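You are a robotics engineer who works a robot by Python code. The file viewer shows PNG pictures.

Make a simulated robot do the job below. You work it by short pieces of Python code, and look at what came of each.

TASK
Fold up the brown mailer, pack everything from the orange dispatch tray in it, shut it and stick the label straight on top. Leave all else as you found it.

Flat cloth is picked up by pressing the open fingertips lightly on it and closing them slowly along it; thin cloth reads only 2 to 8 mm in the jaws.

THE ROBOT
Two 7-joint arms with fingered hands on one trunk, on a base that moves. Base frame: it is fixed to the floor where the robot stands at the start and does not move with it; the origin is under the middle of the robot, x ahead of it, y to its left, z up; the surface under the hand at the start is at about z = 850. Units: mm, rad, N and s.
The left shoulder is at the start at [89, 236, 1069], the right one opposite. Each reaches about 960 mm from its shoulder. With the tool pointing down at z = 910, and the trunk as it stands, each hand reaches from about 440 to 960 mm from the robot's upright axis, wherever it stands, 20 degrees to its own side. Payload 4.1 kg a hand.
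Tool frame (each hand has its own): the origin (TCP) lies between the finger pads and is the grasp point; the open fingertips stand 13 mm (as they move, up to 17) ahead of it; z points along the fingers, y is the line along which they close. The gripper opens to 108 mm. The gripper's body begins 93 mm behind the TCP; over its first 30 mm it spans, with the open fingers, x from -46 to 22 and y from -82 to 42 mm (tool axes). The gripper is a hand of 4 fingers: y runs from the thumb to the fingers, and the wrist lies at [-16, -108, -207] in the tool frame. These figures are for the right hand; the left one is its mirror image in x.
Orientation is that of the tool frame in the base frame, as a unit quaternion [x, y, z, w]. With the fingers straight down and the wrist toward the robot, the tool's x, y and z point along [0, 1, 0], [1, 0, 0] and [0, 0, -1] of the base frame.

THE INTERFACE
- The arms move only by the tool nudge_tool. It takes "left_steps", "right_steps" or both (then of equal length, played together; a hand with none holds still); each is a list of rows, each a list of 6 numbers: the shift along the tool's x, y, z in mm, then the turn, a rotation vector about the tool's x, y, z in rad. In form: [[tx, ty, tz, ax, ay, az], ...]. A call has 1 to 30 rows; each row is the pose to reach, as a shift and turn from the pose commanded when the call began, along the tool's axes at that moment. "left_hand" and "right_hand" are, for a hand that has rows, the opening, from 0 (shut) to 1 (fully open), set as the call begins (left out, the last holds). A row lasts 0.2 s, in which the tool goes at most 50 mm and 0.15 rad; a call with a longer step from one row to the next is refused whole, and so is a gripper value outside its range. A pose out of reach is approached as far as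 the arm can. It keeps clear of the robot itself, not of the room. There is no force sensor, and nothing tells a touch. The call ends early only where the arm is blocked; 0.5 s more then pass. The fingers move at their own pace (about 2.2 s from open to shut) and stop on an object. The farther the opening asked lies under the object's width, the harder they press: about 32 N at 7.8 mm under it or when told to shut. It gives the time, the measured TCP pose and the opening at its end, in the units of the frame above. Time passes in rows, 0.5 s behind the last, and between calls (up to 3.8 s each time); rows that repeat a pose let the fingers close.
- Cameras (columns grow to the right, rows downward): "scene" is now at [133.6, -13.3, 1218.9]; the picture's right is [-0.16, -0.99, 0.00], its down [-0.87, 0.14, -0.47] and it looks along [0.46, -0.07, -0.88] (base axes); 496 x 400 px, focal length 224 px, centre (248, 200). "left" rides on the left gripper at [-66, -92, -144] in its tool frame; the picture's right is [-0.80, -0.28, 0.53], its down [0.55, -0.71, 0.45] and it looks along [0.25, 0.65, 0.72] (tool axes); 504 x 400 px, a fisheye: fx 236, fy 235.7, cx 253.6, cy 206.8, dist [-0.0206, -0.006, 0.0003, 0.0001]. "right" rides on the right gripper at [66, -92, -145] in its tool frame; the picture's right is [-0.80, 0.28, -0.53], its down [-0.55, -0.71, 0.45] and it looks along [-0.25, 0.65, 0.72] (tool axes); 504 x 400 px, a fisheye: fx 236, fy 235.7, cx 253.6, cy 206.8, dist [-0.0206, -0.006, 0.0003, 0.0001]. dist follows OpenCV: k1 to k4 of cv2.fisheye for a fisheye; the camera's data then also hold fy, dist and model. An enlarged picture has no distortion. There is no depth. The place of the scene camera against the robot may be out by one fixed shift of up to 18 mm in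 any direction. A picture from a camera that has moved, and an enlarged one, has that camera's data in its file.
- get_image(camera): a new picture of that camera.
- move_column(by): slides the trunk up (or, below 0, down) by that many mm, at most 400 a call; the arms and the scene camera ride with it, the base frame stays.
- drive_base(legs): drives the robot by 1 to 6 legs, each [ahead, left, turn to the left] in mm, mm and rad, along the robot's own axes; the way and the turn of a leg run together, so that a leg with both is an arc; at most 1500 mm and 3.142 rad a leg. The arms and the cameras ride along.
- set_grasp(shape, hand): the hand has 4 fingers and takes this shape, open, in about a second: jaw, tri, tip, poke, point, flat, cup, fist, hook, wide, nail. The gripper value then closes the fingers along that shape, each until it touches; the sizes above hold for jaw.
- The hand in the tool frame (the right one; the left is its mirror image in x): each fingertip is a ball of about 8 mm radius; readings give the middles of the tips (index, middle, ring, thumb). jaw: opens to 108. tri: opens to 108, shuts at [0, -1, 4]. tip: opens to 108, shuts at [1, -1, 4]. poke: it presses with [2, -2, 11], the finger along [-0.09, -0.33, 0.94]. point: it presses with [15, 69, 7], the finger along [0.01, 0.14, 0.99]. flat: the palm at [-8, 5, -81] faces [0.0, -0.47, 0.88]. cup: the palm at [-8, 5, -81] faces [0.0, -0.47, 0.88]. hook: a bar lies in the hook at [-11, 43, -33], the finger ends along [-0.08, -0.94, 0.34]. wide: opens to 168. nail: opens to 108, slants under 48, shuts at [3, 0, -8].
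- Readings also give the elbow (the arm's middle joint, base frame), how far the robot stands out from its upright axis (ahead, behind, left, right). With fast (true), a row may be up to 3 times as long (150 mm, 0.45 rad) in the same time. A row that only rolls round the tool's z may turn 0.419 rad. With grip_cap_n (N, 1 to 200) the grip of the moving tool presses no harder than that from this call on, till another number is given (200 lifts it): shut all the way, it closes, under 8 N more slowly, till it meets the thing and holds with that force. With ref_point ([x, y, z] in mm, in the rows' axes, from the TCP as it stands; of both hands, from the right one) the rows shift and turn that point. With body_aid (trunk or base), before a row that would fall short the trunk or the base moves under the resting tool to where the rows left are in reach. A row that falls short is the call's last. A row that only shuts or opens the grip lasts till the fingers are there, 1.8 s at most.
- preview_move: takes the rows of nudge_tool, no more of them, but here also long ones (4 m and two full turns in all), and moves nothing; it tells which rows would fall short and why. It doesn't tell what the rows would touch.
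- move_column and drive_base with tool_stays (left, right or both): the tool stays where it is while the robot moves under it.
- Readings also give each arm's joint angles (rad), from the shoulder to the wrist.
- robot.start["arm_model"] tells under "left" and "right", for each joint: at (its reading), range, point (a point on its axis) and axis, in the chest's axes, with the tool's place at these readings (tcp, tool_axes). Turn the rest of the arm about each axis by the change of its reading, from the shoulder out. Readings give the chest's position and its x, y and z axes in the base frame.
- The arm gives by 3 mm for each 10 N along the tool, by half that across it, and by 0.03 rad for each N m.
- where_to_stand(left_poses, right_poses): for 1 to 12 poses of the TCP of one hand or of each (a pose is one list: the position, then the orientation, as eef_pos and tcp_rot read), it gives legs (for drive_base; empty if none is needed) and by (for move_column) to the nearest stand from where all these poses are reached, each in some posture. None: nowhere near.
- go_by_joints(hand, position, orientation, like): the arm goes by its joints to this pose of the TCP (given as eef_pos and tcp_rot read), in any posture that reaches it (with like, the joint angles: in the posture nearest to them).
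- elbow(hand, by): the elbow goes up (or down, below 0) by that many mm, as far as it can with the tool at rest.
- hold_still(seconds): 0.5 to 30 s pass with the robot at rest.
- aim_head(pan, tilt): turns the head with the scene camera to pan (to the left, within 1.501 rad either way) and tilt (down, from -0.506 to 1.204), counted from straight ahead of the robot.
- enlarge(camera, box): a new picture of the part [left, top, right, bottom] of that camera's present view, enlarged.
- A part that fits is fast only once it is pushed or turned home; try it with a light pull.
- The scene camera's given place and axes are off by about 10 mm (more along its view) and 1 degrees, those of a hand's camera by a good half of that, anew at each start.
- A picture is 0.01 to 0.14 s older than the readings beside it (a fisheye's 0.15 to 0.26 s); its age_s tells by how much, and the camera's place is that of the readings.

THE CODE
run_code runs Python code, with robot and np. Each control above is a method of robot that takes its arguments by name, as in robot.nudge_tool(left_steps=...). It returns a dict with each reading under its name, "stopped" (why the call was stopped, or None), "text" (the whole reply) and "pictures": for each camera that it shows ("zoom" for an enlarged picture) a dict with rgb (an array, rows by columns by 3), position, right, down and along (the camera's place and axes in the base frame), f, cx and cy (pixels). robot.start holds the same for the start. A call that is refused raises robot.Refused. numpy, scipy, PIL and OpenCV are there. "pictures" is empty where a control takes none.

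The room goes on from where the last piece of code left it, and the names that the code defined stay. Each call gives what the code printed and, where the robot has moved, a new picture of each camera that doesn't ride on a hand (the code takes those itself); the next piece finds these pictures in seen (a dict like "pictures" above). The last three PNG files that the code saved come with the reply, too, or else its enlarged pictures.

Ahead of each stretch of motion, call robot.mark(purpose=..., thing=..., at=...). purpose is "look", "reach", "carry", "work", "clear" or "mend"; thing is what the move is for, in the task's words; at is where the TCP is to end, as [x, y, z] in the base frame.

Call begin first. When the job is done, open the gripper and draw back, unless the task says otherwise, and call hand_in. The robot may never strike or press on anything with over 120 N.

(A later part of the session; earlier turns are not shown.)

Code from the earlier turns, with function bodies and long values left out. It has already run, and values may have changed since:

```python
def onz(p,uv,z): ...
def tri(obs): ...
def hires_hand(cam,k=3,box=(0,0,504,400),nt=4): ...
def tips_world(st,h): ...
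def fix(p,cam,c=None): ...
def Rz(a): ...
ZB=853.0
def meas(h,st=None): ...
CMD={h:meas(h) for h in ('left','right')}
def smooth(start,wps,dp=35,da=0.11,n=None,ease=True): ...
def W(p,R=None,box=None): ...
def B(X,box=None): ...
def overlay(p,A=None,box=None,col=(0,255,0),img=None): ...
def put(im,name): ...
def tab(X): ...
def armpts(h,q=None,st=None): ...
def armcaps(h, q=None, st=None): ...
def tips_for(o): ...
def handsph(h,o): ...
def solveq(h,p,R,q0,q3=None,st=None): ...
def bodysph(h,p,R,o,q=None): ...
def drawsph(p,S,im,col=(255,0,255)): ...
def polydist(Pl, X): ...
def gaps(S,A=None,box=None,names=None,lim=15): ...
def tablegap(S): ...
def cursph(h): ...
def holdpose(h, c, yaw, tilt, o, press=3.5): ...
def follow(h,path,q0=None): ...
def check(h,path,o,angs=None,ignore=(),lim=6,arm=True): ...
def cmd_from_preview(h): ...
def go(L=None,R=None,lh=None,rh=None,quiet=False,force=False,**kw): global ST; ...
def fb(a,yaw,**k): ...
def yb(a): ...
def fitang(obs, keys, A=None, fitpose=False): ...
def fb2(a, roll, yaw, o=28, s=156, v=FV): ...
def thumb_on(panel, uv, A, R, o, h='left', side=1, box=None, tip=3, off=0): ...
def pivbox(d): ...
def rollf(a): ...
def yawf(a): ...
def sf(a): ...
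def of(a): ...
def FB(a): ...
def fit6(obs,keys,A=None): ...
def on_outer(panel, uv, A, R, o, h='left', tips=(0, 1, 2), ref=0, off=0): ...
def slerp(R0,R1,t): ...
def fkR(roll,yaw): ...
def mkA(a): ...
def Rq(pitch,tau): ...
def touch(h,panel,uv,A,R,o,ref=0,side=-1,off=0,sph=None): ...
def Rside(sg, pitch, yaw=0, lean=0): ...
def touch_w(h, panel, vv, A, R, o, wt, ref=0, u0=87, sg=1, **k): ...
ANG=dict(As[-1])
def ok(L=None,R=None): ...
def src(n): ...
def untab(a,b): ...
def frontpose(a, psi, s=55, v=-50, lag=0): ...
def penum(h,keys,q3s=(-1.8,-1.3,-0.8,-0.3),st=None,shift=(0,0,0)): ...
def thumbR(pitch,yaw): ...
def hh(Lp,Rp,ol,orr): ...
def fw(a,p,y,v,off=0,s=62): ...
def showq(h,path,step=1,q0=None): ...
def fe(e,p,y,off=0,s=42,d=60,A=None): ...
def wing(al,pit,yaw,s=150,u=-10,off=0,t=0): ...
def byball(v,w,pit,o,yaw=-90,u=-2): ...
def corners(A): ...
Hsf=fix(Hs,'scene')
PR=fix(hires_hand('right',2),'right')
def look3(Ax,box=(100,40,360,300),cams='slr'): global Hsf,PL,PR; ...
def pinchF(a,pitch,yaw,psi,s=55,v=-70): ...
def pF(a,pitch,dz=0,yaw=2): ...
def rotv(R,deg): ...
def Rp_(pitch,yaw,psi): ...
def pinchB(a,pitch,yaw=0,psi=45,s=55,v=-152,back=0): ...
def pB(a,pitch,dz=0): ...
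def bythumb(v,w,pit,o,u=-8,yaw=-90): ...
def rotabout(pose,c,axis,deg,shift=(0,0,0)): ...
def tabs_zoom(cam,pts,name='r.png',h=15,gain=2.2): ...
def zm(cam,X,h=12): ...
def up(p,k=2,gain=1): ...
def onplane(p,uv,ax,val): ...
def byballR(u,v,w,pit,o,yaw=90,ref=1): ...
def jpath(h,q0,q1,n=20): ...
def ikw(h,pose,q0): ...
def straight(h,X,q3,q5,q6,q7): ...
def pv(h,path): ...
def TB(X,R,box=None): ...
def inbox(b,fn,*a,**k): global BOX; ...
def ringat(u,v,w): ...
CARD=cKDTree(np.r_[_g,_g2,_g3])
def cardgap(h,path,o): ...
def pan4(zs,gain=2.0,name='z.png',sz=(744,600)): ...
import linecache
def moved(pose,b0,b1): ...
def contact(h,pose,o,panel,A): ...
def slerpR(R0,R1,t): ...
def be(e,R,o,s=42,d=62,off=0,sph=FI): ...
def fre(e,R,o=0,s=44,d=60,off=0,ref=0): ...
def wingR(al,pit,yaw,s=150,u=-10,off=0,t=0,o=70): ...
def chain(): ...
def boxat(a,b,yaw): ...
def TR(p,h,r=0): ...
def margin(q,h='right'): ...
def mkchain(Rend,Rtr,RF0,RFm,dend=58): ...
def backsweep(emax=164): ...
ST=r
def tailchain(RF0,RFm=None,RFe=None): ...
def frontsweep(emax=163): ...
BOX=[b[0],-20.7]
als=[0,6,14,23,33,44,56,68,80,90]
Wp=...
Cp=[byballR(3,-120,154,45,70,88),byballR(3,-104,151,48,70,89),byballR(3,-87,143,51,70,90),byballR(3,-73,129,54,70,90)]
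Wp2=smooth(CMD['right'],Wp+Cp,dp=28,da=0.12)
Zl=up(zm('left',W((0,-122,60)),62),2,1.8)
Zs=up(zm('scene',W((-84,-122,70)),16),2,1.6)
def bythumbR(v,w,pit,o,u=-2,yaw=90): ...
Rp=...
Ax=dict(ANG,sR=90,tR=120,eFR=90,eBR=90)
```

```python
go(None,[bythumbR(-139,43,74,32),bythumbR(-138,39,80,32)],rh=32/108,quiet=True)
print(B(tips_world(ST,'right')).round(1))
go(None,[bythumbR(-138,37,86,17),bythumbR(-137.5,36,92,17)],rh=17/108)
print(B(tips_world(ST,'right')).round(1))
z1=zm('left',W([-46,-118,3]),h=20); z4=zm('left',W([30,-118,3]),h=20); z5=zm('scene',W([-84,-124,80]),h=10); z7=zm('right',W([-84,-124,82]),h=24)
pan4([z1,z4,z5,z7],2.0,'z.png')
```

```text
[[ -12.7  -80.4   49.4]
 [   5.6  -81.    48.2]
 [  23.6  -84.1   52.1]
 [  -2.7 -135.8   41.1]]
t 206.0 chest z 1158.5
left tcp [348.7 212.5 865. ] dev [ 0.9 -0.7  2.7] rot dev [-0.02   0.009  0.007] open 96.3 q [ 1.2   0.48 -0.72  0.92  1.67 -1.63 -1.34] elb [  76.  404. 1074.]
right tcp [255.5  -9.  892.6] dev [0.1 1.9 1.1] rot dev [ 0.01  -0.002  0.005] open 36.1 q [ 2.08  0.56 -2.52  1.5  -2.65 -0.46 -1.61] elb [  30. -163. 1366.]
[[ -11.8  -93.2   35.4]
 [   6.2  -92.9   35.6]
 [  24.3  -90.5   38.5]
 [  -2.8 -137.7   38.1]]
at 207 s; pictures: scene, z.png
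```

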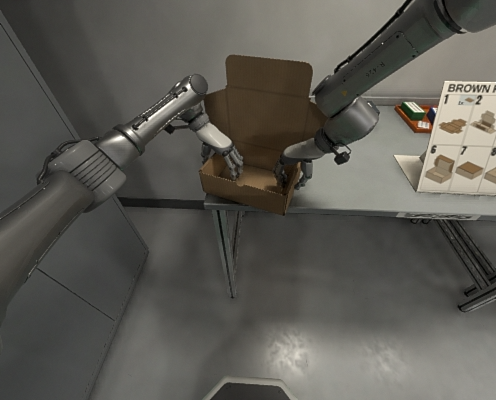

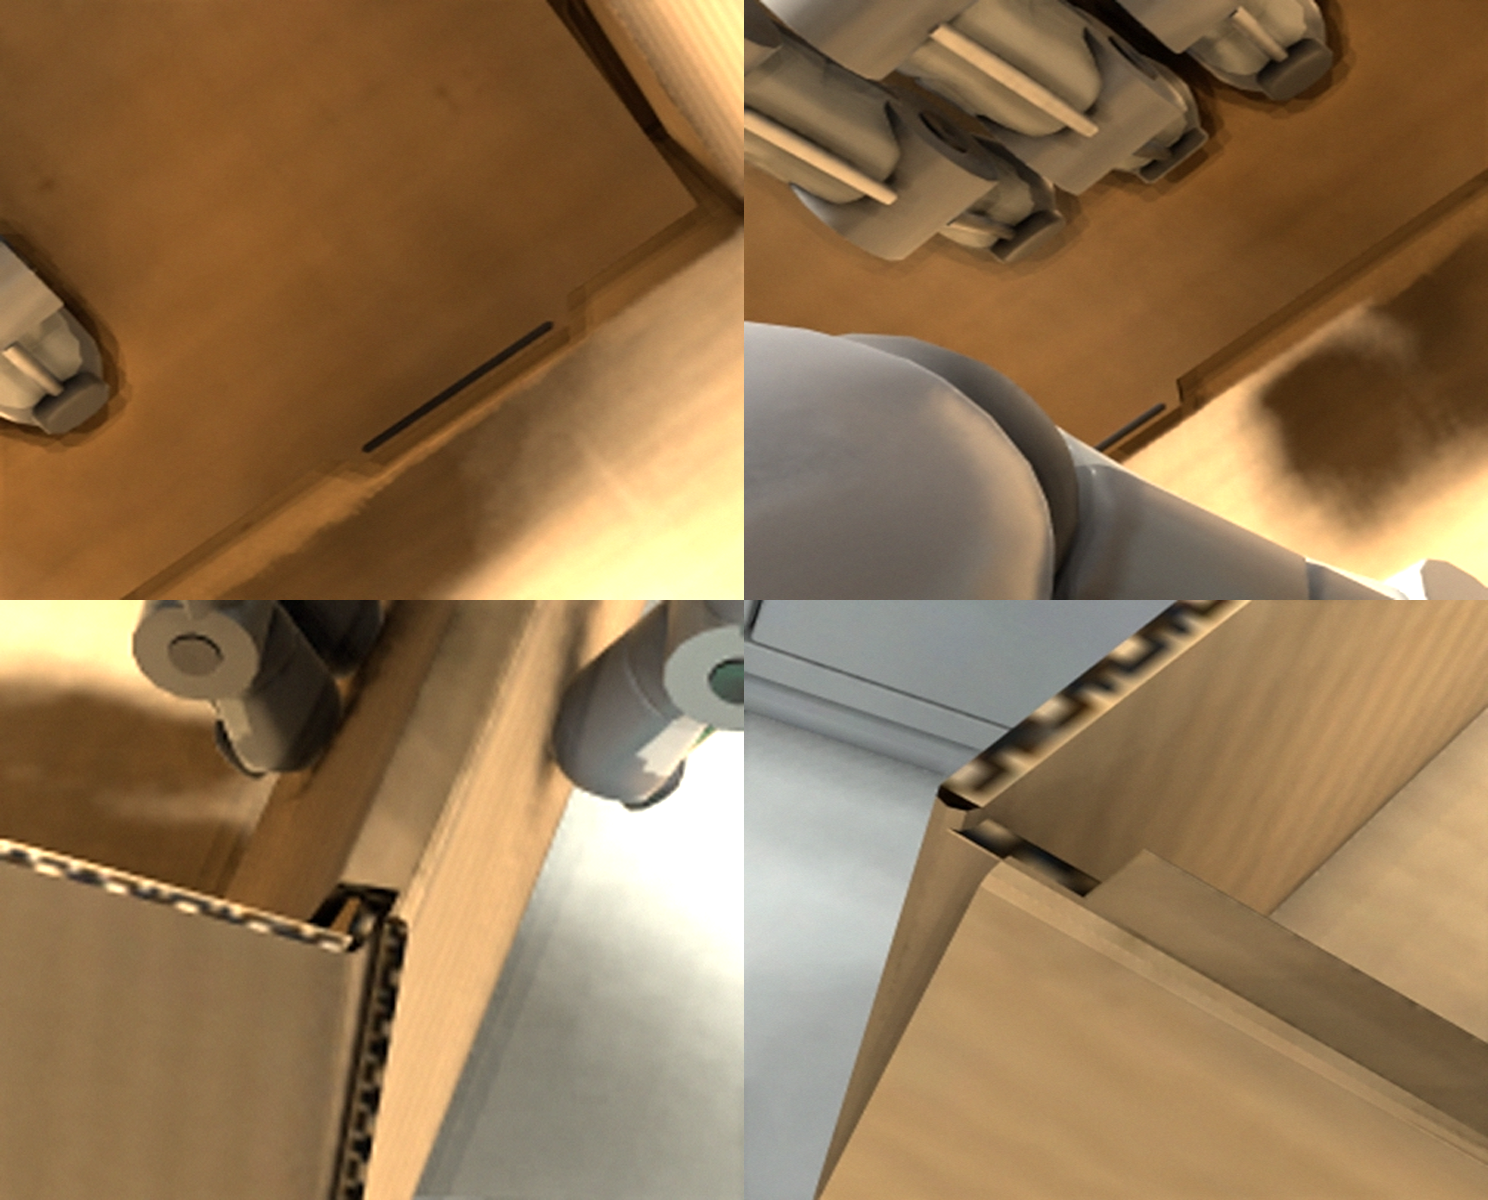

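```python
ub=Rz(BOX[1])@np.array([1,0,0.]); vb=Rz(BOX[1])@np.array([0,1,0.])
p0,R0=CMD['right']; piv=W((-3,-128.5,37.5))
Rp=[rotabout((p0,R0),piv,ub,a,-vb*s) for a,s in ((6,1.2),(11,2.2),(15,2.6),(18,2.6),(20,2.6))]
print([B(p[0]).round(1) for p in Rp],(Rz(-BOX[1])@Rp[-1][1])[:,2].round(2),ok(R=Rp))
robot.mark(purpose='work',thing='right inner wall of the brown mailer (press it out against the ears)',at=[float(x) for x in Rp[-1][0]])
go(None,Rp,rh=0)
print(B(tips_world(ST,'right')).round(1))
def tabsR():
    z1=zm('left',W([-46,-121,3]),h=14); z4=zm('left',W([30,-121,3]),h=14); z5=zm('scene',W([-84,-124,80]),h=8); z7=zm('right',W([-84,-124,82]),h=24)
    pan4([z1,z4,z5,z7],2.0,'z.png')
tabsR()
```

```text
[array([  -2.2, -123.6,   39.1]), array([  -2.2, -124.8,   39.6]), array([  -2.2, -125.4,   40. ]), array([  -2.2, -125.5,   40.3]), array([  -2.2, -125.6,   40.5])] [-0.    0.31 -0.95] OK
t 208.2 chest z 1158.3
left tcp [349.2 211.5 865.6] dev [ 1.4 -1.7  3.3] rot dev [-0.017  0.011  0.004] open 95.5 q [ 1.2   0.48 -0.72  0.92  1.67 -1.63 -1.34] elb [  76.  408. 1076.]
right tcp [253.3 -13.  892.1] dev [-1.   1.  -1.4] rot dev [0.    0.001 0.007] open 24.9 q [ 1.85  0.86 -2.23  1.56 -2.59 -0.44 -1.94] elb [  19. -292. 1309.]
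[[ -12.9 -103.5   42.2]
 [   6.4 -101.7   42.2]
 [  23.7 -102.3   46.5]
 [  -4.6 -134.2   35.7]]
at 208 s; pictures: scene, z.png
```

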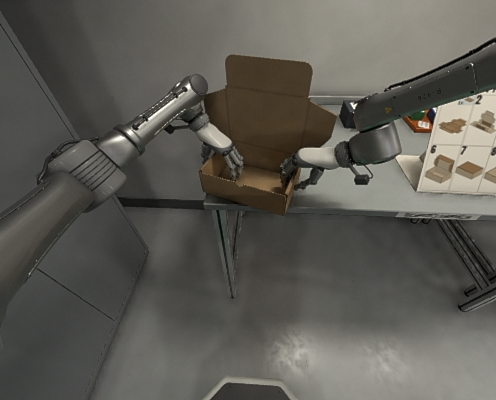

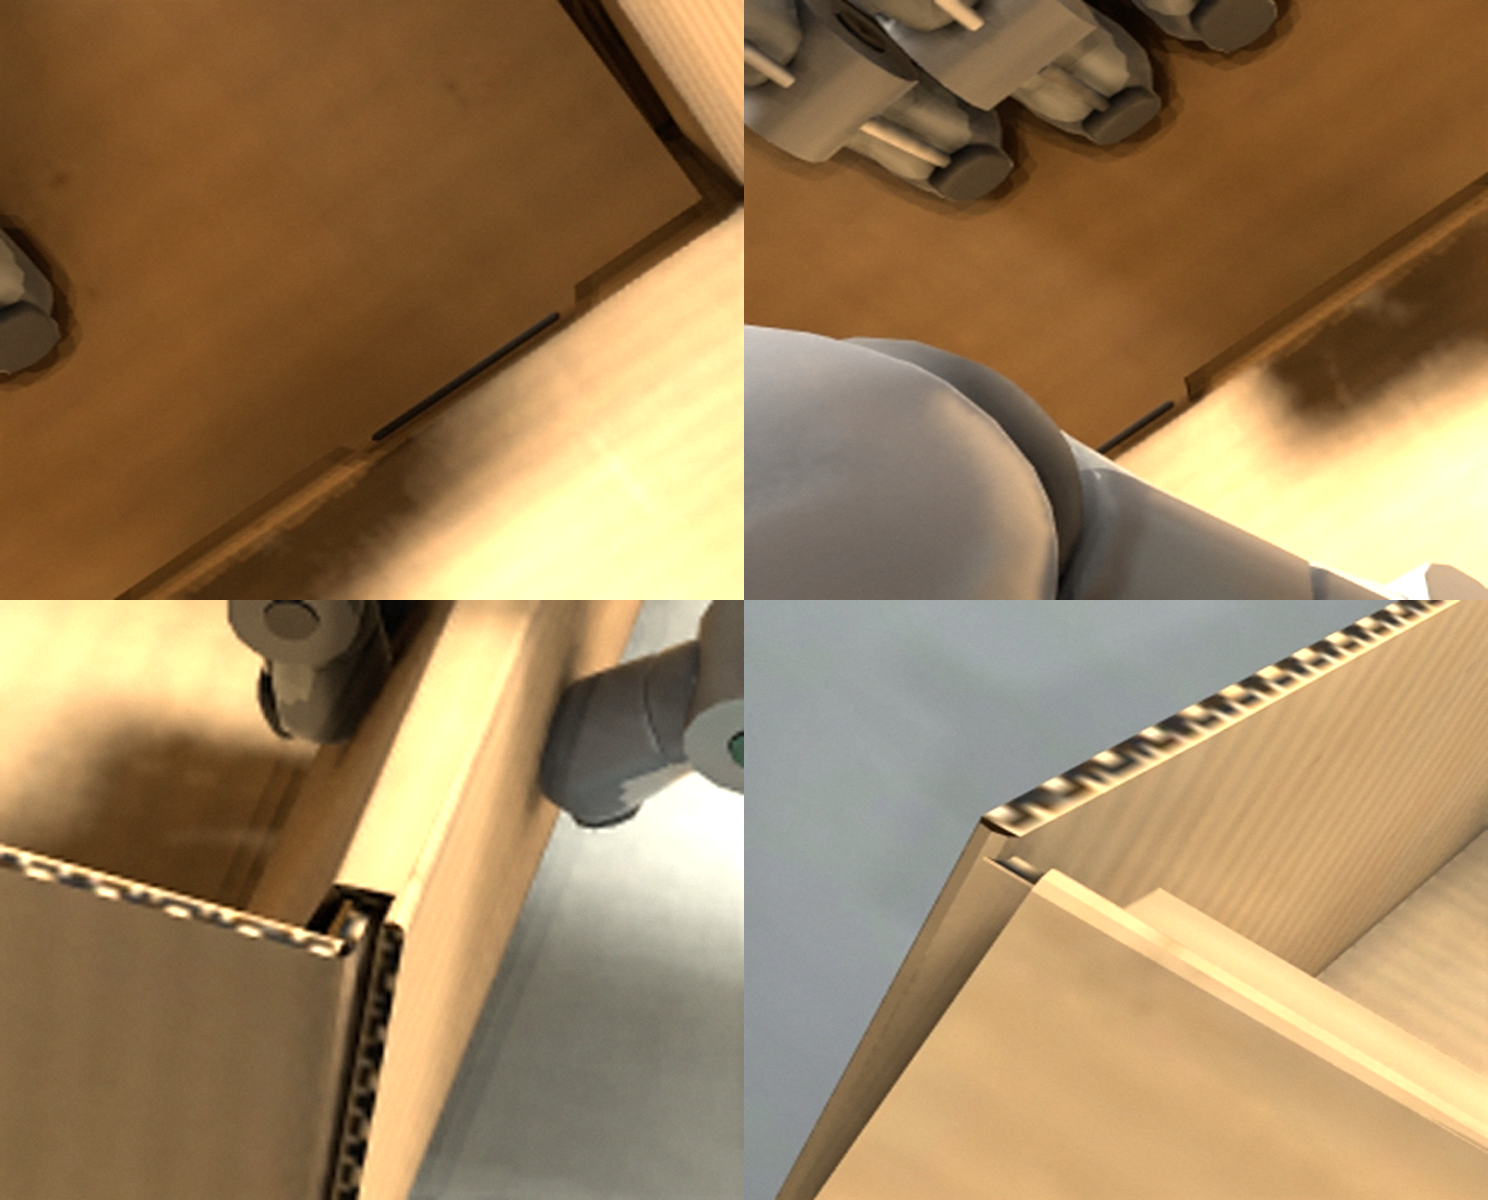

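```python
robot.mark(purpose='work',thing='right inner wall of the brown mailer (press it out against the ears, low down)',at=[float(x) for x in W((-3,-125,22))])
Rp=[bythumbR(-139,35,76,33),bythumbR(-138,29,82,33),bythumbR(-138,23,88,33),bythumbR(-137.5,19,92,33)]
print(gaps(bodysph('right',*Rp[-1],33),dict(ANG,sR=90,tR=164),lim=14))
go(None,Rp,rh=33/108,quiet=True)
print(B(tips_world(ST,'right')).round(1),ST['right_opening'])
piv=W((-3,-128.5,19)); p0,R0=CMD['right']
Rp=[rotabout((p0,R0),piv,ub,a,-vb*s) for a,s in ((0,2),(2,4.5),(6,6.5),(10,8),(14,9),(18,10),(21,10.5))]
print([B(p[0]).round(1) for p in Rp]); print(gaps(bodysph('right',*Rp[-1],8),dict(ANG,sR=90,tR=180),lim=10))
go(None,Rp,rh=0)
print(B(tips_world(ST,'right')).round(1)); tabsR()
```

```text
{'base': (7.7, 0), 'eFR': (-2.9, 36), 'eBR': (1.3, 36), 'sR': (-0.3, 36), 'pR': (5.3, 44), 'tR': (2.7, 0)}
[[ -12.7  -85.    18.4]
 [   5.1  -85.1   18. ]
 [  24.6  -87.5   21.9]
 [  -3.2 -130.1   20.8]] 34.4
[array([  -3.5, -115.7,   21.2]), array([  -3.5, -118.3,   21.7]), array([  -3.5, -120.6,   22.7]), array([  -3.5, -122.3,   23.7]), array([  -3.5, -123.7,   24.7]), array([  -3.5, -125.1,   25.6]), array([  -3.5, -126. ,   26.3])]
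{'eFR': (-6.2, 36), 'eBR': (1.4, 36), 'sR': (-3.0, 36), 'pR': (3.5, 9), 'tR': (-3.4, 24)}
t 211.4 chest z 1158.9
left tcp [348.1 211.7 866.4] dev [ 0.3 -1.5  4.1] rot dev [-0.02   0.007  0.004] open 97.8 q [ 1.2   0.48 -0.72  0.92  1.67 -1.63 -1.34] elb [  76.  409. 1078.]
right tcp [254.  -14.2 876.3] dev [ 1.1 -0.2 -3. ] rot dev [-0.037  0.015 -0.004] open 14.4 q [ 1.82  0.85 -2.22  1.55 -2.6  -0.42 -1.94] elb [  18. -290. 1299.]
[[ -10.7 -111.6   24.4]
 [   7.9 -112.2   24.7]
 [  25.3 -111.4   28.3]
 [  -4.9 -131.1   21. ]]
at 211 s; pictures: scene, z.png
```

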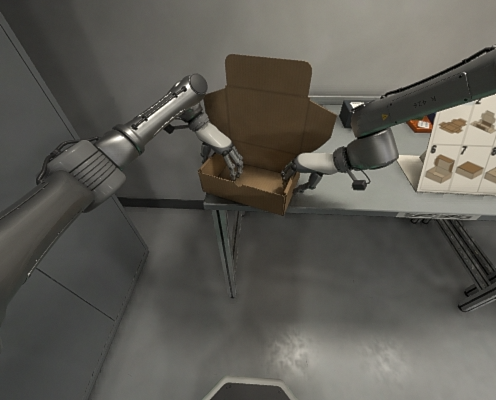

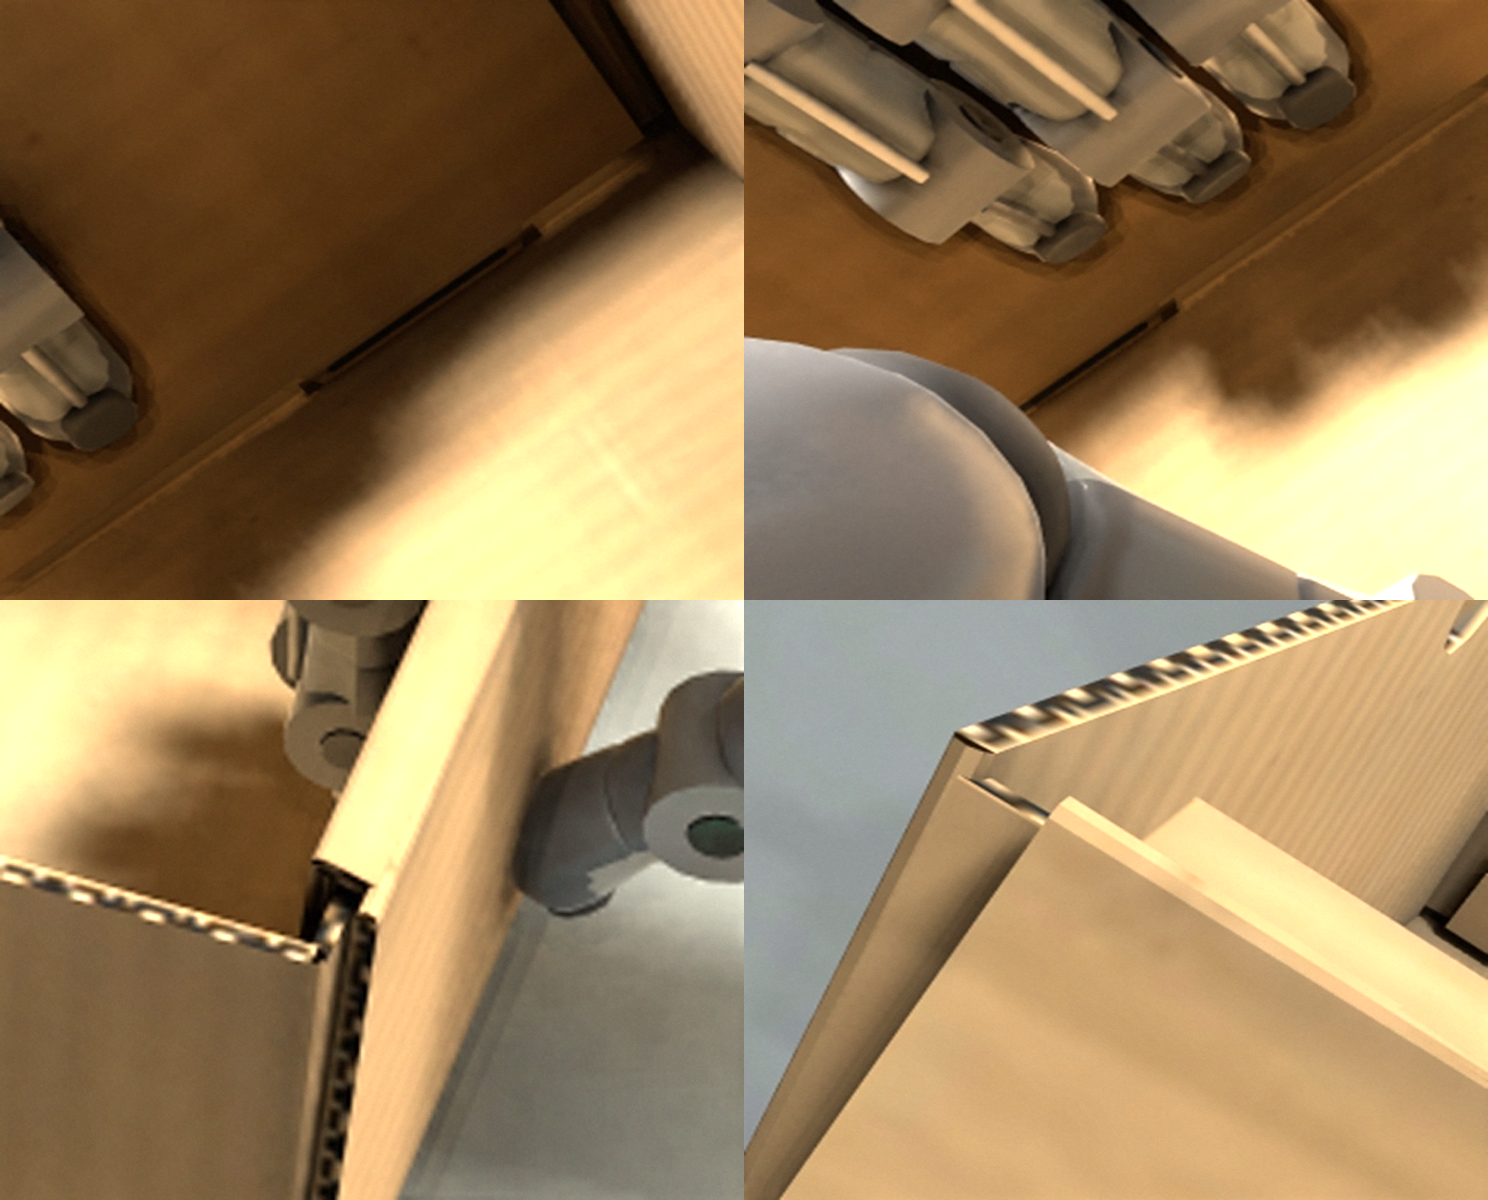

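```python
p0,R0=CMD['right']; tw=tips_world(ST,'right'); piv=tw[3]*0.6+tw[:2].mean(0)*0.4
Rp=[rotabout((p0,R0),piv,ub,-a,vb*s+[0,0,-z]) for a,s,z in ((6,0.5,1.5),(12,1,3),(17,1.5,4.5),(21,1.5,6))]
print([B(p[0]).round(1) for p in Rp])
robot.mark(purpose='work',thing='right inner wall of the brown mailer (press the tabs down into the slots)',at=[float(x) for x in Rp[-1][0]])
go(None,Rp)
print(B(tips_world(ST,'right')).round(1))
z1=zm('left',W([-46,-118,1]),h=11); z4=zm('left',W([30,-118,1]),h=11); z5=zm('scene',W([-84,-122,80]),h=8); z7=zm('right',W([-84,-124,82]),h=24)
z1=up(z1,1,2); z4=up(z4,1,2)
pan4([z1,z4,z5,z7],2.0,'z.png')
look3(dict(ANG,sR=90,tR=180,eFR=90,eBR=90),(150,60,370,260),cams='sr')
```

```text
[array([  -3.5, -125.1,   25.1]), array([  -3.5, -124.1,   23.8]), array([  -3.5, -123.2,   22.4]), array([  -3.5, -122.9,   21. ])]
t 212.7 chest z 1157.5
left tcp [348.5 211.3 866.4] dev [ 0.7 -1.9  4.1] rot dev [-0.02   0.007  0.004] open 95.5 q [ 1.2   0.48 -0.72  0.92  1.67 -1.63 -1.34] elb [  73.  405. 1072.]
right tcp [253.2  -9.1 875.7] dev [-0.8  2.   1.7] rot dev [ 0.012 -0.004  0.005] open 12.7 q [ 2.05  0.56 -2.5   1.5  -2.66 -0.44 -1.62] elb [  33. -165. 1356.]
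[[ -13.4 -107.6   19.4]
 [   5.4 -107.9   20.5]
 [  23.3 -107.3   24.3]
 [  -6.7 -127.2   22.1]]
at 213 s; pictures: scene, z.png, s.png, r.png
```

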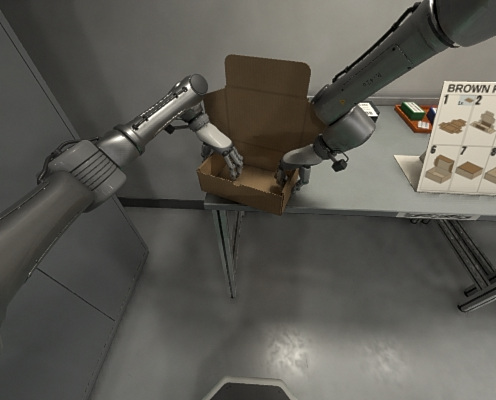

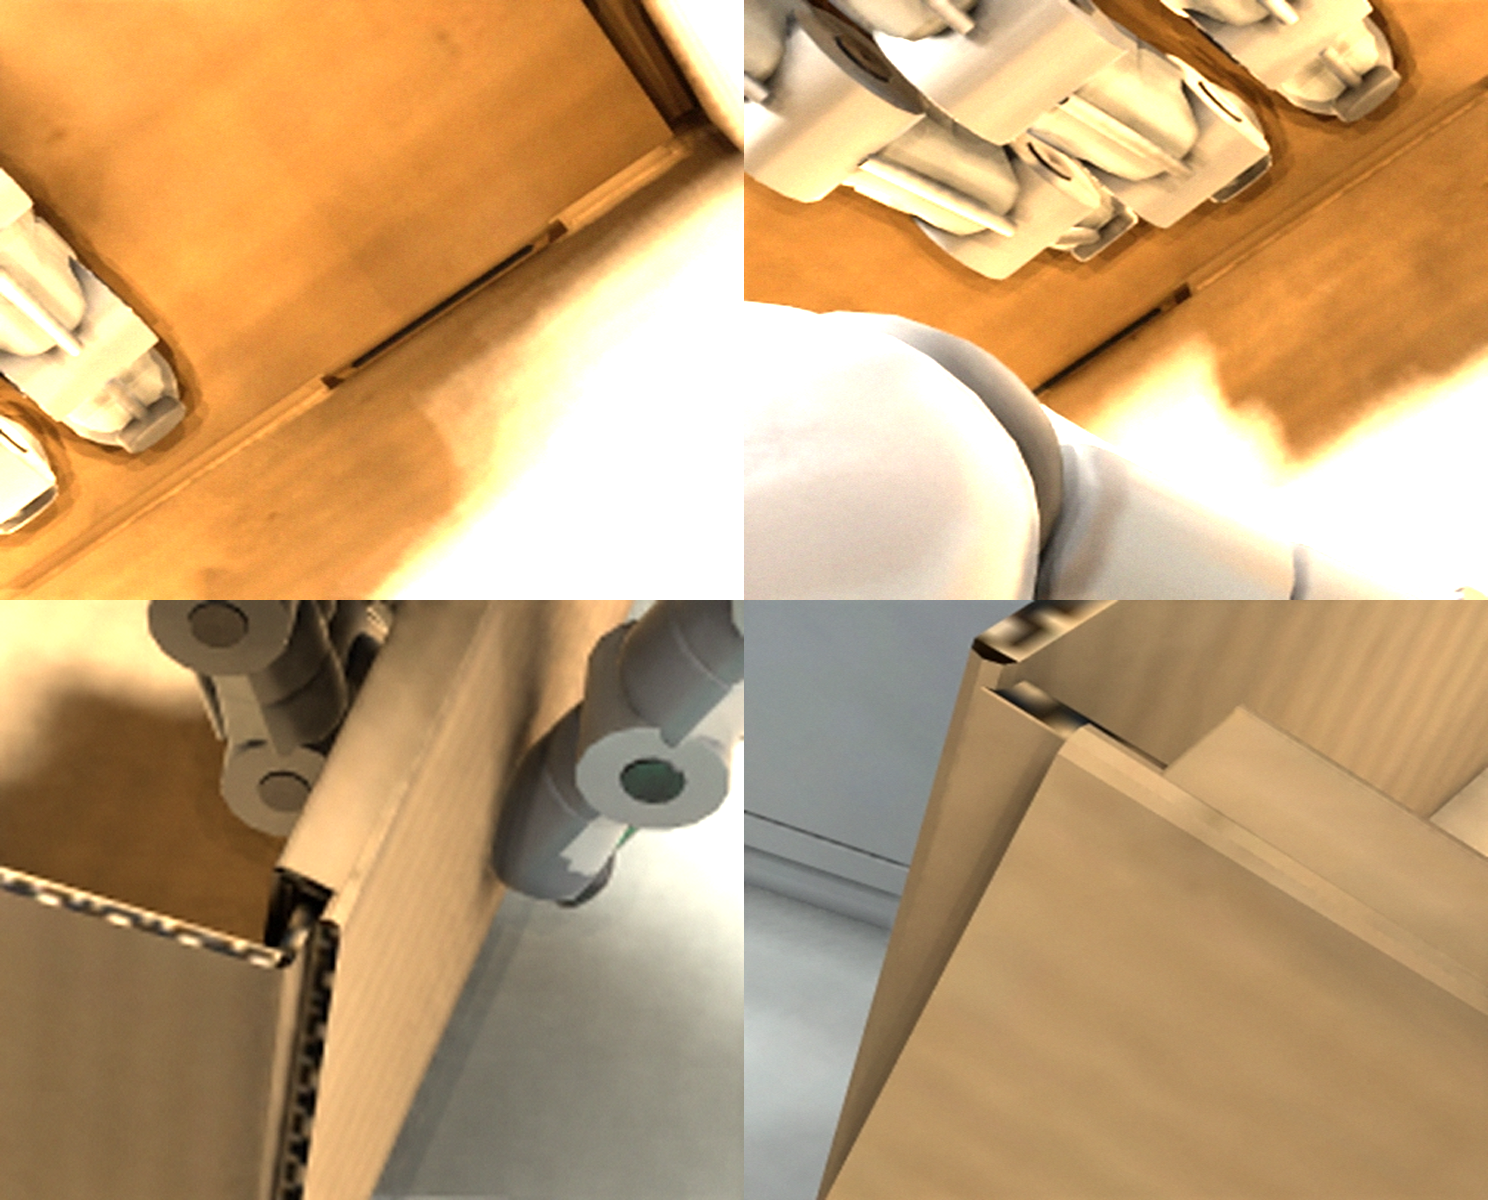

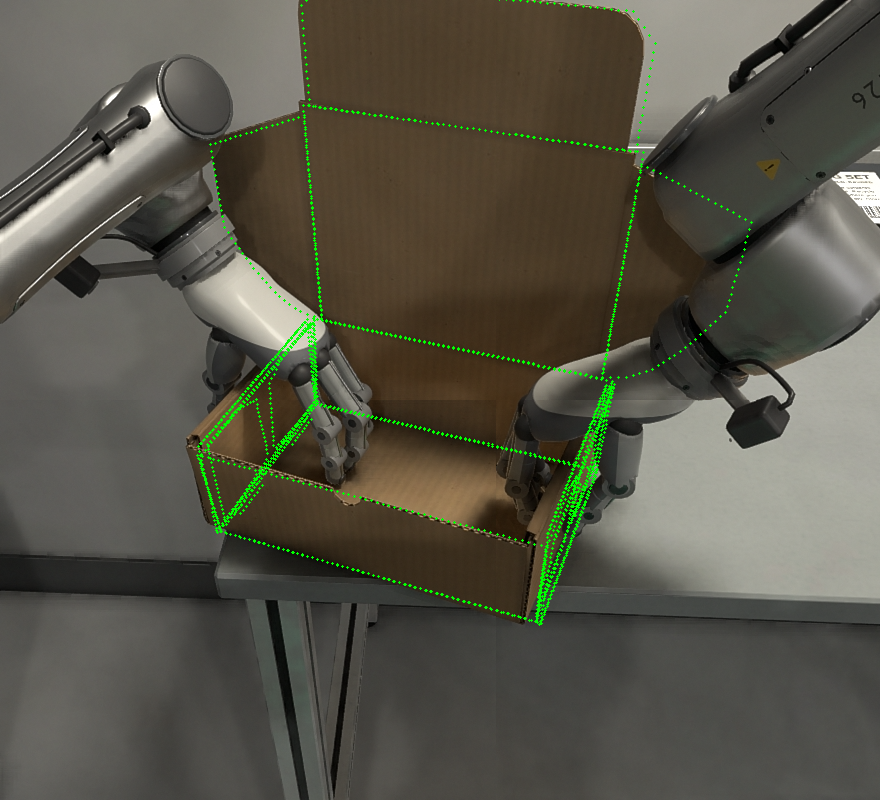

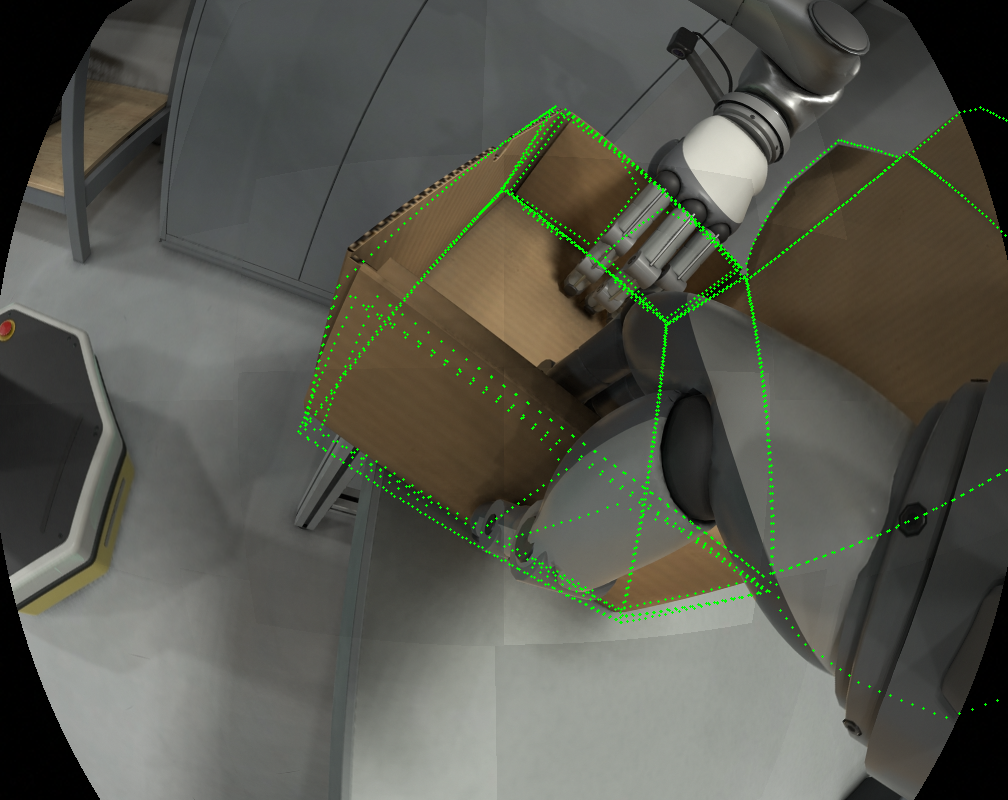

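```python
ANG.update(sR=90,tR=180,eFR=90,eBR=90)
PL=fix(hires_hand('left',2),'left'); put(overlay(PL,ANG),'l.png')
obs=[(Hsf,'fL',(306.5,190.5),(208,143)),(Hsf,'front',(-169,125),(189,446)),(Hsf,'base',(-87,125),(207,522)),(Hsf,'front',(-169,-125),(527,546)),(Hsf,'base',(-87,-125),(523,622)),(Hsf,'lid',(339,117),(299,101)),(Hsf,'lid',(339,-117),(634,151)),
(PR,'front',(-169,-125),(349,250)),(PR,'base',(-87,-128),(306,420)),(PR,'base',(87,-128),(618,611)),(PR,'fL',(306.5,190.5),(838,142))]
A,b=fit6(obs,['back','front','lid'],ANG)
z5=up(zm('scene',W([-84,-117,84]),h=8),2,1.6); z7=up(zm('right',W([-84,-117,84]),h=20),2,1.6); z8=up(zm('left',W([-84,-117,84]),h=12),2,1.6)
put(z5['rgb'],'s.png'); put(z7['rgb'],'r.png')
```

```text
{'back': 92.8, 'front': 83.7, 'lid': -4.7} xy [303.7 109.1] yaw -22.5 dz,pitch,roll [ 1.   0.4 -0.3] res [ -1.  -2.  -2.   2.   5.   2.   2.  -0.  -1.  -1.  -0.   1.   0.   1.   0.   1.   1. -11.   0.   1.   2.   0.]
at 213 s; pictures: l.png, s.png, r.png
```

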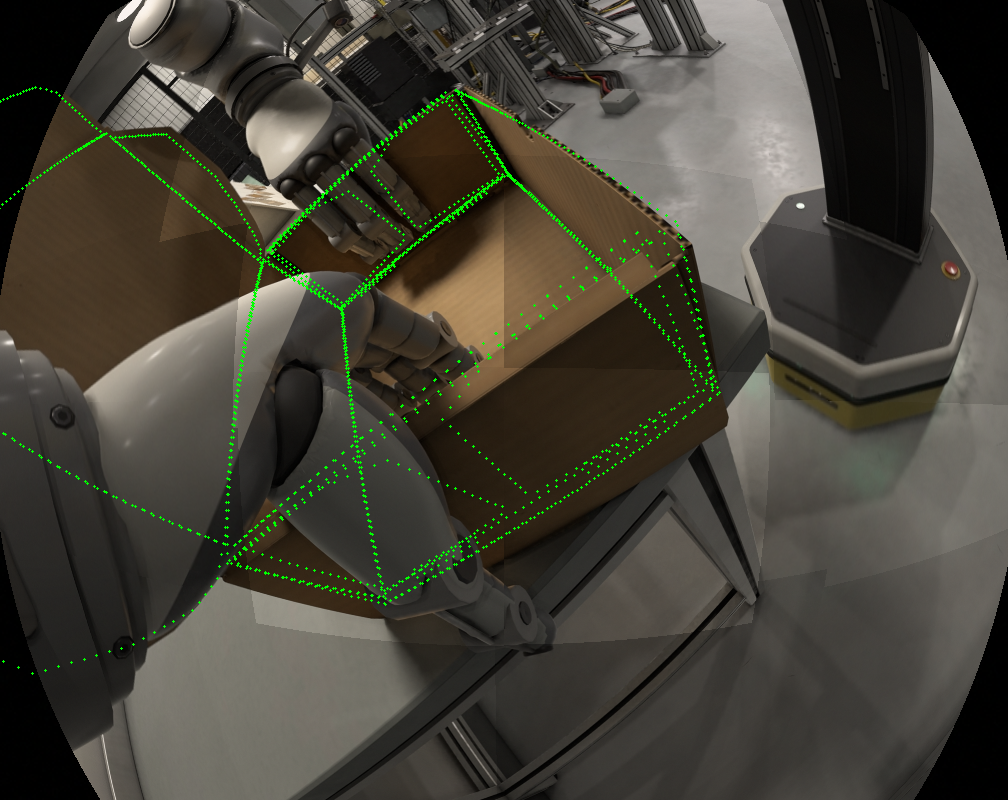

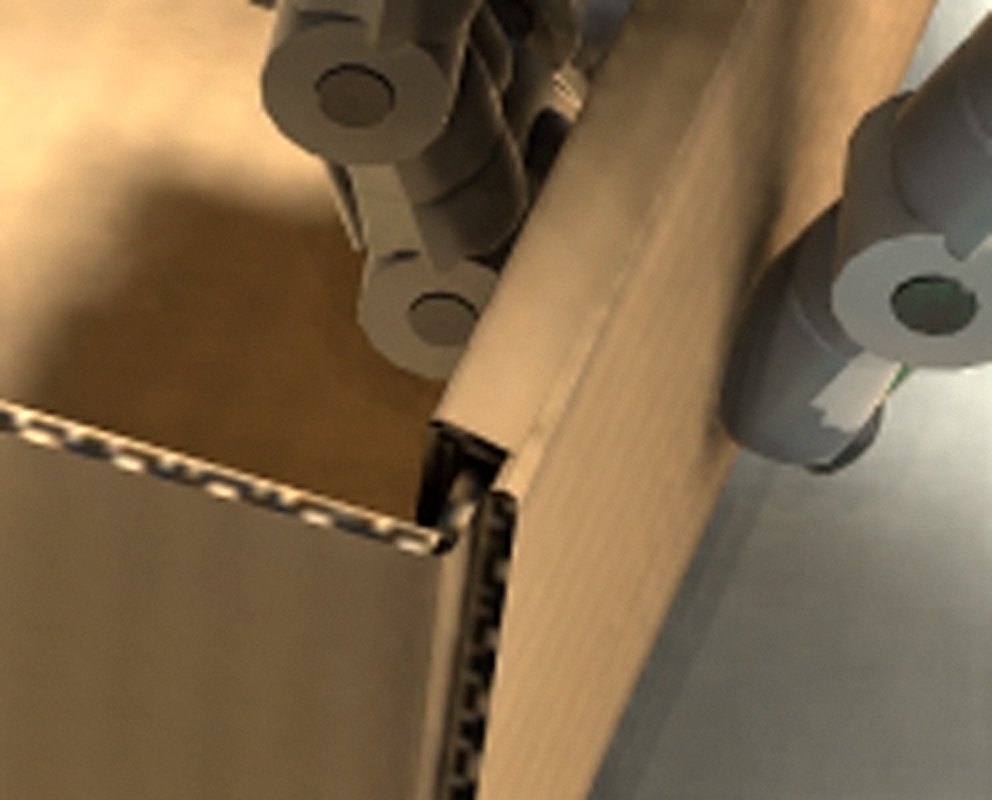

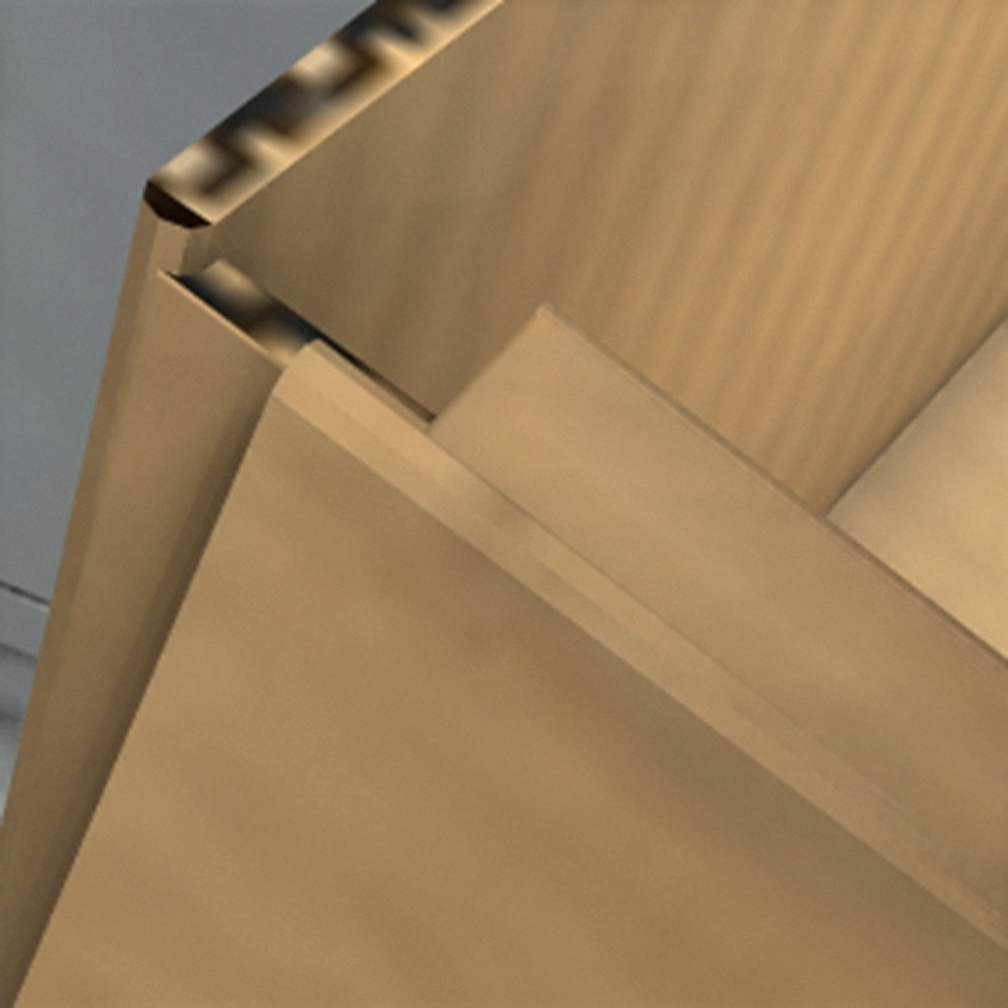

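```python
A,b=fit6(obs+[(PL,'base',(-87,128),(727,424)),(PL,'base',(87,128),(378,617)),(PL,'front',(-169,125),(692,245))],['front','lid'],ANG); BOX=b
Xi,e=tri([(z5,(436,420)),(z7,(543,306))]); print('inner corner',B(Xi).round(1),np.round(e,2))
Xo,e=tri([(z5,(509,455)),(z7,(431,431))]); print('outer corner',B(Xo).round(1),np.round(e,2))
print(B(tips_world(ST,'right')).round(1), B(tips_world(ST,'left')).round(1), tab(W((-60,-122,0))), tab(BOX[0]))
def byballL(u,v,w,pit,o,yaw=-90,ref=1):
    R=thumbR(pit,yaw); return W(np.array([u,v,w])-R@(tips_for(o)[ref]*[-1,1,1]),R)
for u,pit,yaw in [(-60,84,-81),(-58,70,-80),(-55,60,-85),(-58,80,-70)]:
    P=byballL(u,-122,94,pit,50,yaw); print(u,pit,yaw,pv('left',[P])[:80],gaps(bodysph('left',*P,50),lim=12)); hh([P],[CMD['right']],50,8)
    print('   ',B(P[0]+(tips_for(50)*[-1,1,1])@P[1].T).round(0).tolist())
```

```text
{'front': 83.9, 'lid': 7.4} xy [304. 110.] yaw -22.6 dz,pitch,roll [ 1.2 -0.  -0.1] res [ -1.  -3.  -3.   2.   4.   2.   1.   1.  -3.  -1.  -2.   0.  -0.   2.  -1.   1.   2. -12.   1.  -0.   3.   1.  -3.  -3.   2.  -0.  -1.   1.]
inner corner [ -85.1 -120.3   85.1] [0.07 0.07]
outer corner [ -85.1 -126.4   83.5] [0.07 0.07]
[[ -10.1 -115.9   19.4]
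 [   8.7 -115.6   20.5]
 [  26.5 -114.4   24.3]
 [  -2.8 -135.3   22.1]] [[ -6.8  55.2   9.2]
 [ 12.3  56.    8.1]
 [ 29.   55.2  11.4]
 [  8.8 165.3  11. ]] [ -10.7 -226.4] [  87.5 -132.3]
-60 84 -81 every row is in reach {'front': (9.6, 36), 'eFR': (5.1, 12), 'sR': (1.9, 0), 'pR': (1.4, 0), 'tR': (1.7, 12)}
hand-hand [10.]
    [[-79.0, -125.0, 94.0], [-60.0, -122.0, 94.0], [-42.0, -119.0, 98.0], [-77.0, -59.0, 88.0]]
-58 70 -80 every row is in reach {'front': (7.0, 38), 'eFR': (5.1, 12), 'sR': (1.8, 0), 'pR': (1.4, 0), 'tR': (1.7, 12)}
hand-hand [9.]
    [[-77.0, -125.0, 94.0], [-58.0, -122.0, 94.0], [-41.0, -117.0, 98.0], [-76.0, -62.0, 73.0]]
-55 60 -85 every row is in reach {'eFR': (5.0, 12), 'sR': (2.3, 0), 'pR': (1.4, 0), 'tR': (1.6, 0)}
hand-hand [6.]
    [[-74.0, -124.0, 94.0], [-55.0, -122.0, 94.0], [-37.0, -118.0, 98.0], [-67.0, -66.0, 62.0]]
-58 80 -70 every row is in reach {'front': (-1.0, 36), 'eFR': (5.1, 12), 'sR': (1.5, 0), 'pR': (1.4, 0), 'tR': (1.7, 12)}
hand-hand [8.]
    [[-76.0, -129.0, 94.0], [-58.0, -122.0, 94.0], [-41.0, -115.0, 98.0], [-87.0, -64.0, 84.0]]
at 213 s; pictures: scene
```

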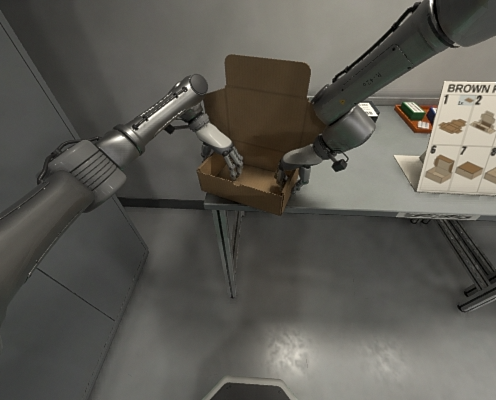

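```python
pm,Rm=meas('right'); R187=Rz(-19.5)@TR(46,85,85); p187=np.array([266.9,-65,929.2])
Q=R187@Rm.T; P187=dict(PR); P187['position']=p187+Q@(PR['position']-pm)
for k in ('right','down','along'): P187[k]=Q@PR[k]
for n,uv,z in [('disp near-left',(678,256),851),('tray NL',(862,262),851),('tray FL top',(787,203),868),('tray NR?',(958,263),851),('green near-bottom-left',(842,231),855),('green near-bottom-right',(857,230),855),('green top far-left',(797,191),890),('green top near-left',(840,212),890),('blue near-bottom-left',(893,247),855),('blue nbr',(909,246),855),('blue top far-left',(859,206),890),('red nbl',(930,239),855),('red nbr',(944,238),855),('red top far-left',(893,202),890),('yellow near',(920,245),855),('sachet',(867,241),858)]:
    print(n,np.round(onz(P187,uv,z) if True else 0))
print(robot.start['chest position'],robot.start.get('trunk travel left (down, up)'))
am=robot.start['arm_model']['right']; pts=np.array(am['point']); print(pts.round(0))
```

```text
disp near-left [ 657. -285.  851.]
tray NL [ 615. -554.  851.]
tray FL top [ 813. -550.  868.]
tray NR? [ 621. -820.  851.]
green near-bottom-left [ 719. -600.  855.]
green near-bottom-right [ 726. -642.  855.]
green top far-left [ 814. -570.  890.]
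green top near-left [ 709. -582.  890.]
blue near-bottom-left [ 661. -669.  855.]
blue nbr [ 668. -721.  855.]
blue top far-left [ 748. -660.  890.]
red nbl [ 707. -832.  855.]
red nbr [ 719. -898.  855.]
red top far-left [ 795. -802.  890.]
yellow near [ 675. -761.  855.]
sachet [ 674. -617.  858.]
[4.0, -0.2, 1057.8] [-564.0, 376.0]
[[  66. -165.    1.]
 [  86. -235.   13.]
 [ 140. -336.   21.]
 [ 288. -559.   57.]
 [ 350. -487.  113.]
 [ 386. -265.  175.]
 [ 420. -265.  132.]]
at 213 s; pictures: none, as the robot has not moved
```

```python
S0=fix(robot.get_image(camera='scene')['pictures']['scene'],'scene')
for n,uv in [('right foot',(461,309)),('left leg',(233,298)),('right leg2',(470,240))]: print(n,onz(S0,uv,0).round())
for n,uv in [('junction',(620,108)),('frame foot',(560,122)),('foot2',(700,55)),('foot3',(510,110))]: print(n,onz(PL,uv,0).round())
def rob(): x,y,h=ST['robot x, y, heading']; return np.array([x,y,0.]),np.degrees(h)
def leg_to(p1,h1):
    p0,h0=rob(); d=Rz(-h0)@(np.array([p1[0],p1[1],0])-p0); th=np.radians(h1-h0)
    V=np.eye(2) if abs(th)<1e-6 else np.array([[np.sin(th),-(1-np.cos(th))],[1-np.cos(th),np.sin(th)]])/th
    a=np.linalg.solve(V,d[:2]); return [float(a[0]),float(a[1]),float(th)]
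def along(leg,t):
    p0,h0=rob(); th=leg[2]*t; V=np.eye(2) if abs(th)<1e-9 else np.array([[np.sin(th),-(1-np.cos(th))],[1-np.cos(th),np.sin(th)]])/th
    d=V@np.array(leg[:2])*t; return p0+Rz(h0)@np.r_[d,0],h0+np.degrees(th)
p0,h0=rob(); rel=Rz(-h0)@(BOX[0]-p0); print('box rel',rel.round(),BOX[1]-h0)
byaw=20; h1=byaw-(BOX[1]-h0); p1=np.array([425,-55,ZB])-Rz(h1)@rel; leg=leg_to(p1,h1); print(p1.round(),h1,np.round(leg,3))
SR=cursph('right'); q=np.array(ST['right_joint angles']); pts=armpts('right',q)[2]
SR=np.r_[SR,[np.r_[pts[1]*(1-t)+pts[3]*t,65] for t in np.linspace(0,1,8)]]
for t in np.linspace(0,1,9):
    p,h=along(leg,t); X=p+(SR[:,:3]-p0)@Rz(h-h0).T; c=p+Rz(h-h0)@(BOX[0]-p0)
    print(round(t,2),p[:2].round(),round(h),'box',c[:2].round(),np.round(tab(c)),'card gap',round((CARD.query(X)[0]-SR[:,3]).min()))
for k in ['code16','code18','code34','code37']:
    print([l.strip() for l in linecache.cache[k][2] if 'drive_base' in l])
```

```text
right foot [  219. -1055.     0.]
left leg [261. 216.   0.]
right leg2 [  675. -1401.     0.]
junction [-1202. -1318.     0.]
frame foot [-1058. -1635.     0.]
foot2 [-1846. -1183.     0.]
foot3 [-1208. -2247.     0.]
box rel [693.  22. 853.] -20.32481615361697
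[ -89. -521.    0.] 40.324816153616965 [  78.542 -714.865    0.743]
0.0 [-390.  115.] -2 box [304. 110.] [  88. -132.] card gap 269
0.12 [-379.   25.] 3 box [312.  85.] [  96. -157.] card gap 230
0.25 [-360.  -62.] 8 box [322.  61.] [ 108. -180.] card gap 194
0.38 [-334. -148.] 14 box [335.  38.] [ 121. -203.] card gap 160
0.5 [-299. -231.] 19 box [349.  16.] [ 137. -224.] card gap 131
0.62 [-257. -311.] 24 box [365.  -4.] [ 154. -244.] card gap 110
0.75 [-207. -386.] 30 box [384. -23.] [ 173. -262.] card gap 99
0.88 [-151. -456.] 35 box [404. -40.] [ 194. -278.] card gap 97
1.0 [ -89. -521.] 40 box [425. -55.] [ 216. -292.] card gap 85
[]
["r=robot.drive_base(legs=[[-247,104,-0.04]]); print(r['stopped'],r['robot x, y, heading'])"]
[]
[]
at 213 s; pictures: none, as the robot has not moved
```

```python
Rb=Rz(-BOX[1])@CMD['left'][1]; pb=B(CMD['left'][0])
hov=byballL(-63,-119,112,84,50,-84)
Lp=smooth(CMD['left'],[W(pb+[-3,-1,40],Rb),W(pb+[-16,-6,98],Rb),W((-55,20,128),thumbR(88,-86)),hov],dp=38)
ol=np.clip(95-49*0.2*(np.arange(len(Lp))),50,95)
print([gaps(bodysph('left',*k,o),lim=10) for k,o in zip(Lp,ol)]); hh(Lp,[CMD['right']],50,8)
pr,Rr=CMD['right']; Rp=[(pr+[0,0,1.2],Rr)]
print(len(Lp),ok(Lp,Rp*len(Lp)))
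```

```text
[{'sL': (9.9, 44), 'pL': (10.0, 44)}, {}, {}, {}, {}, {}, {}, {}, {}, {}]
hand-hand [129. 132. 135. 126. 100.  74.  48.  27.  15.  15.]
10 OK
at 213 s; pictures: scene
```

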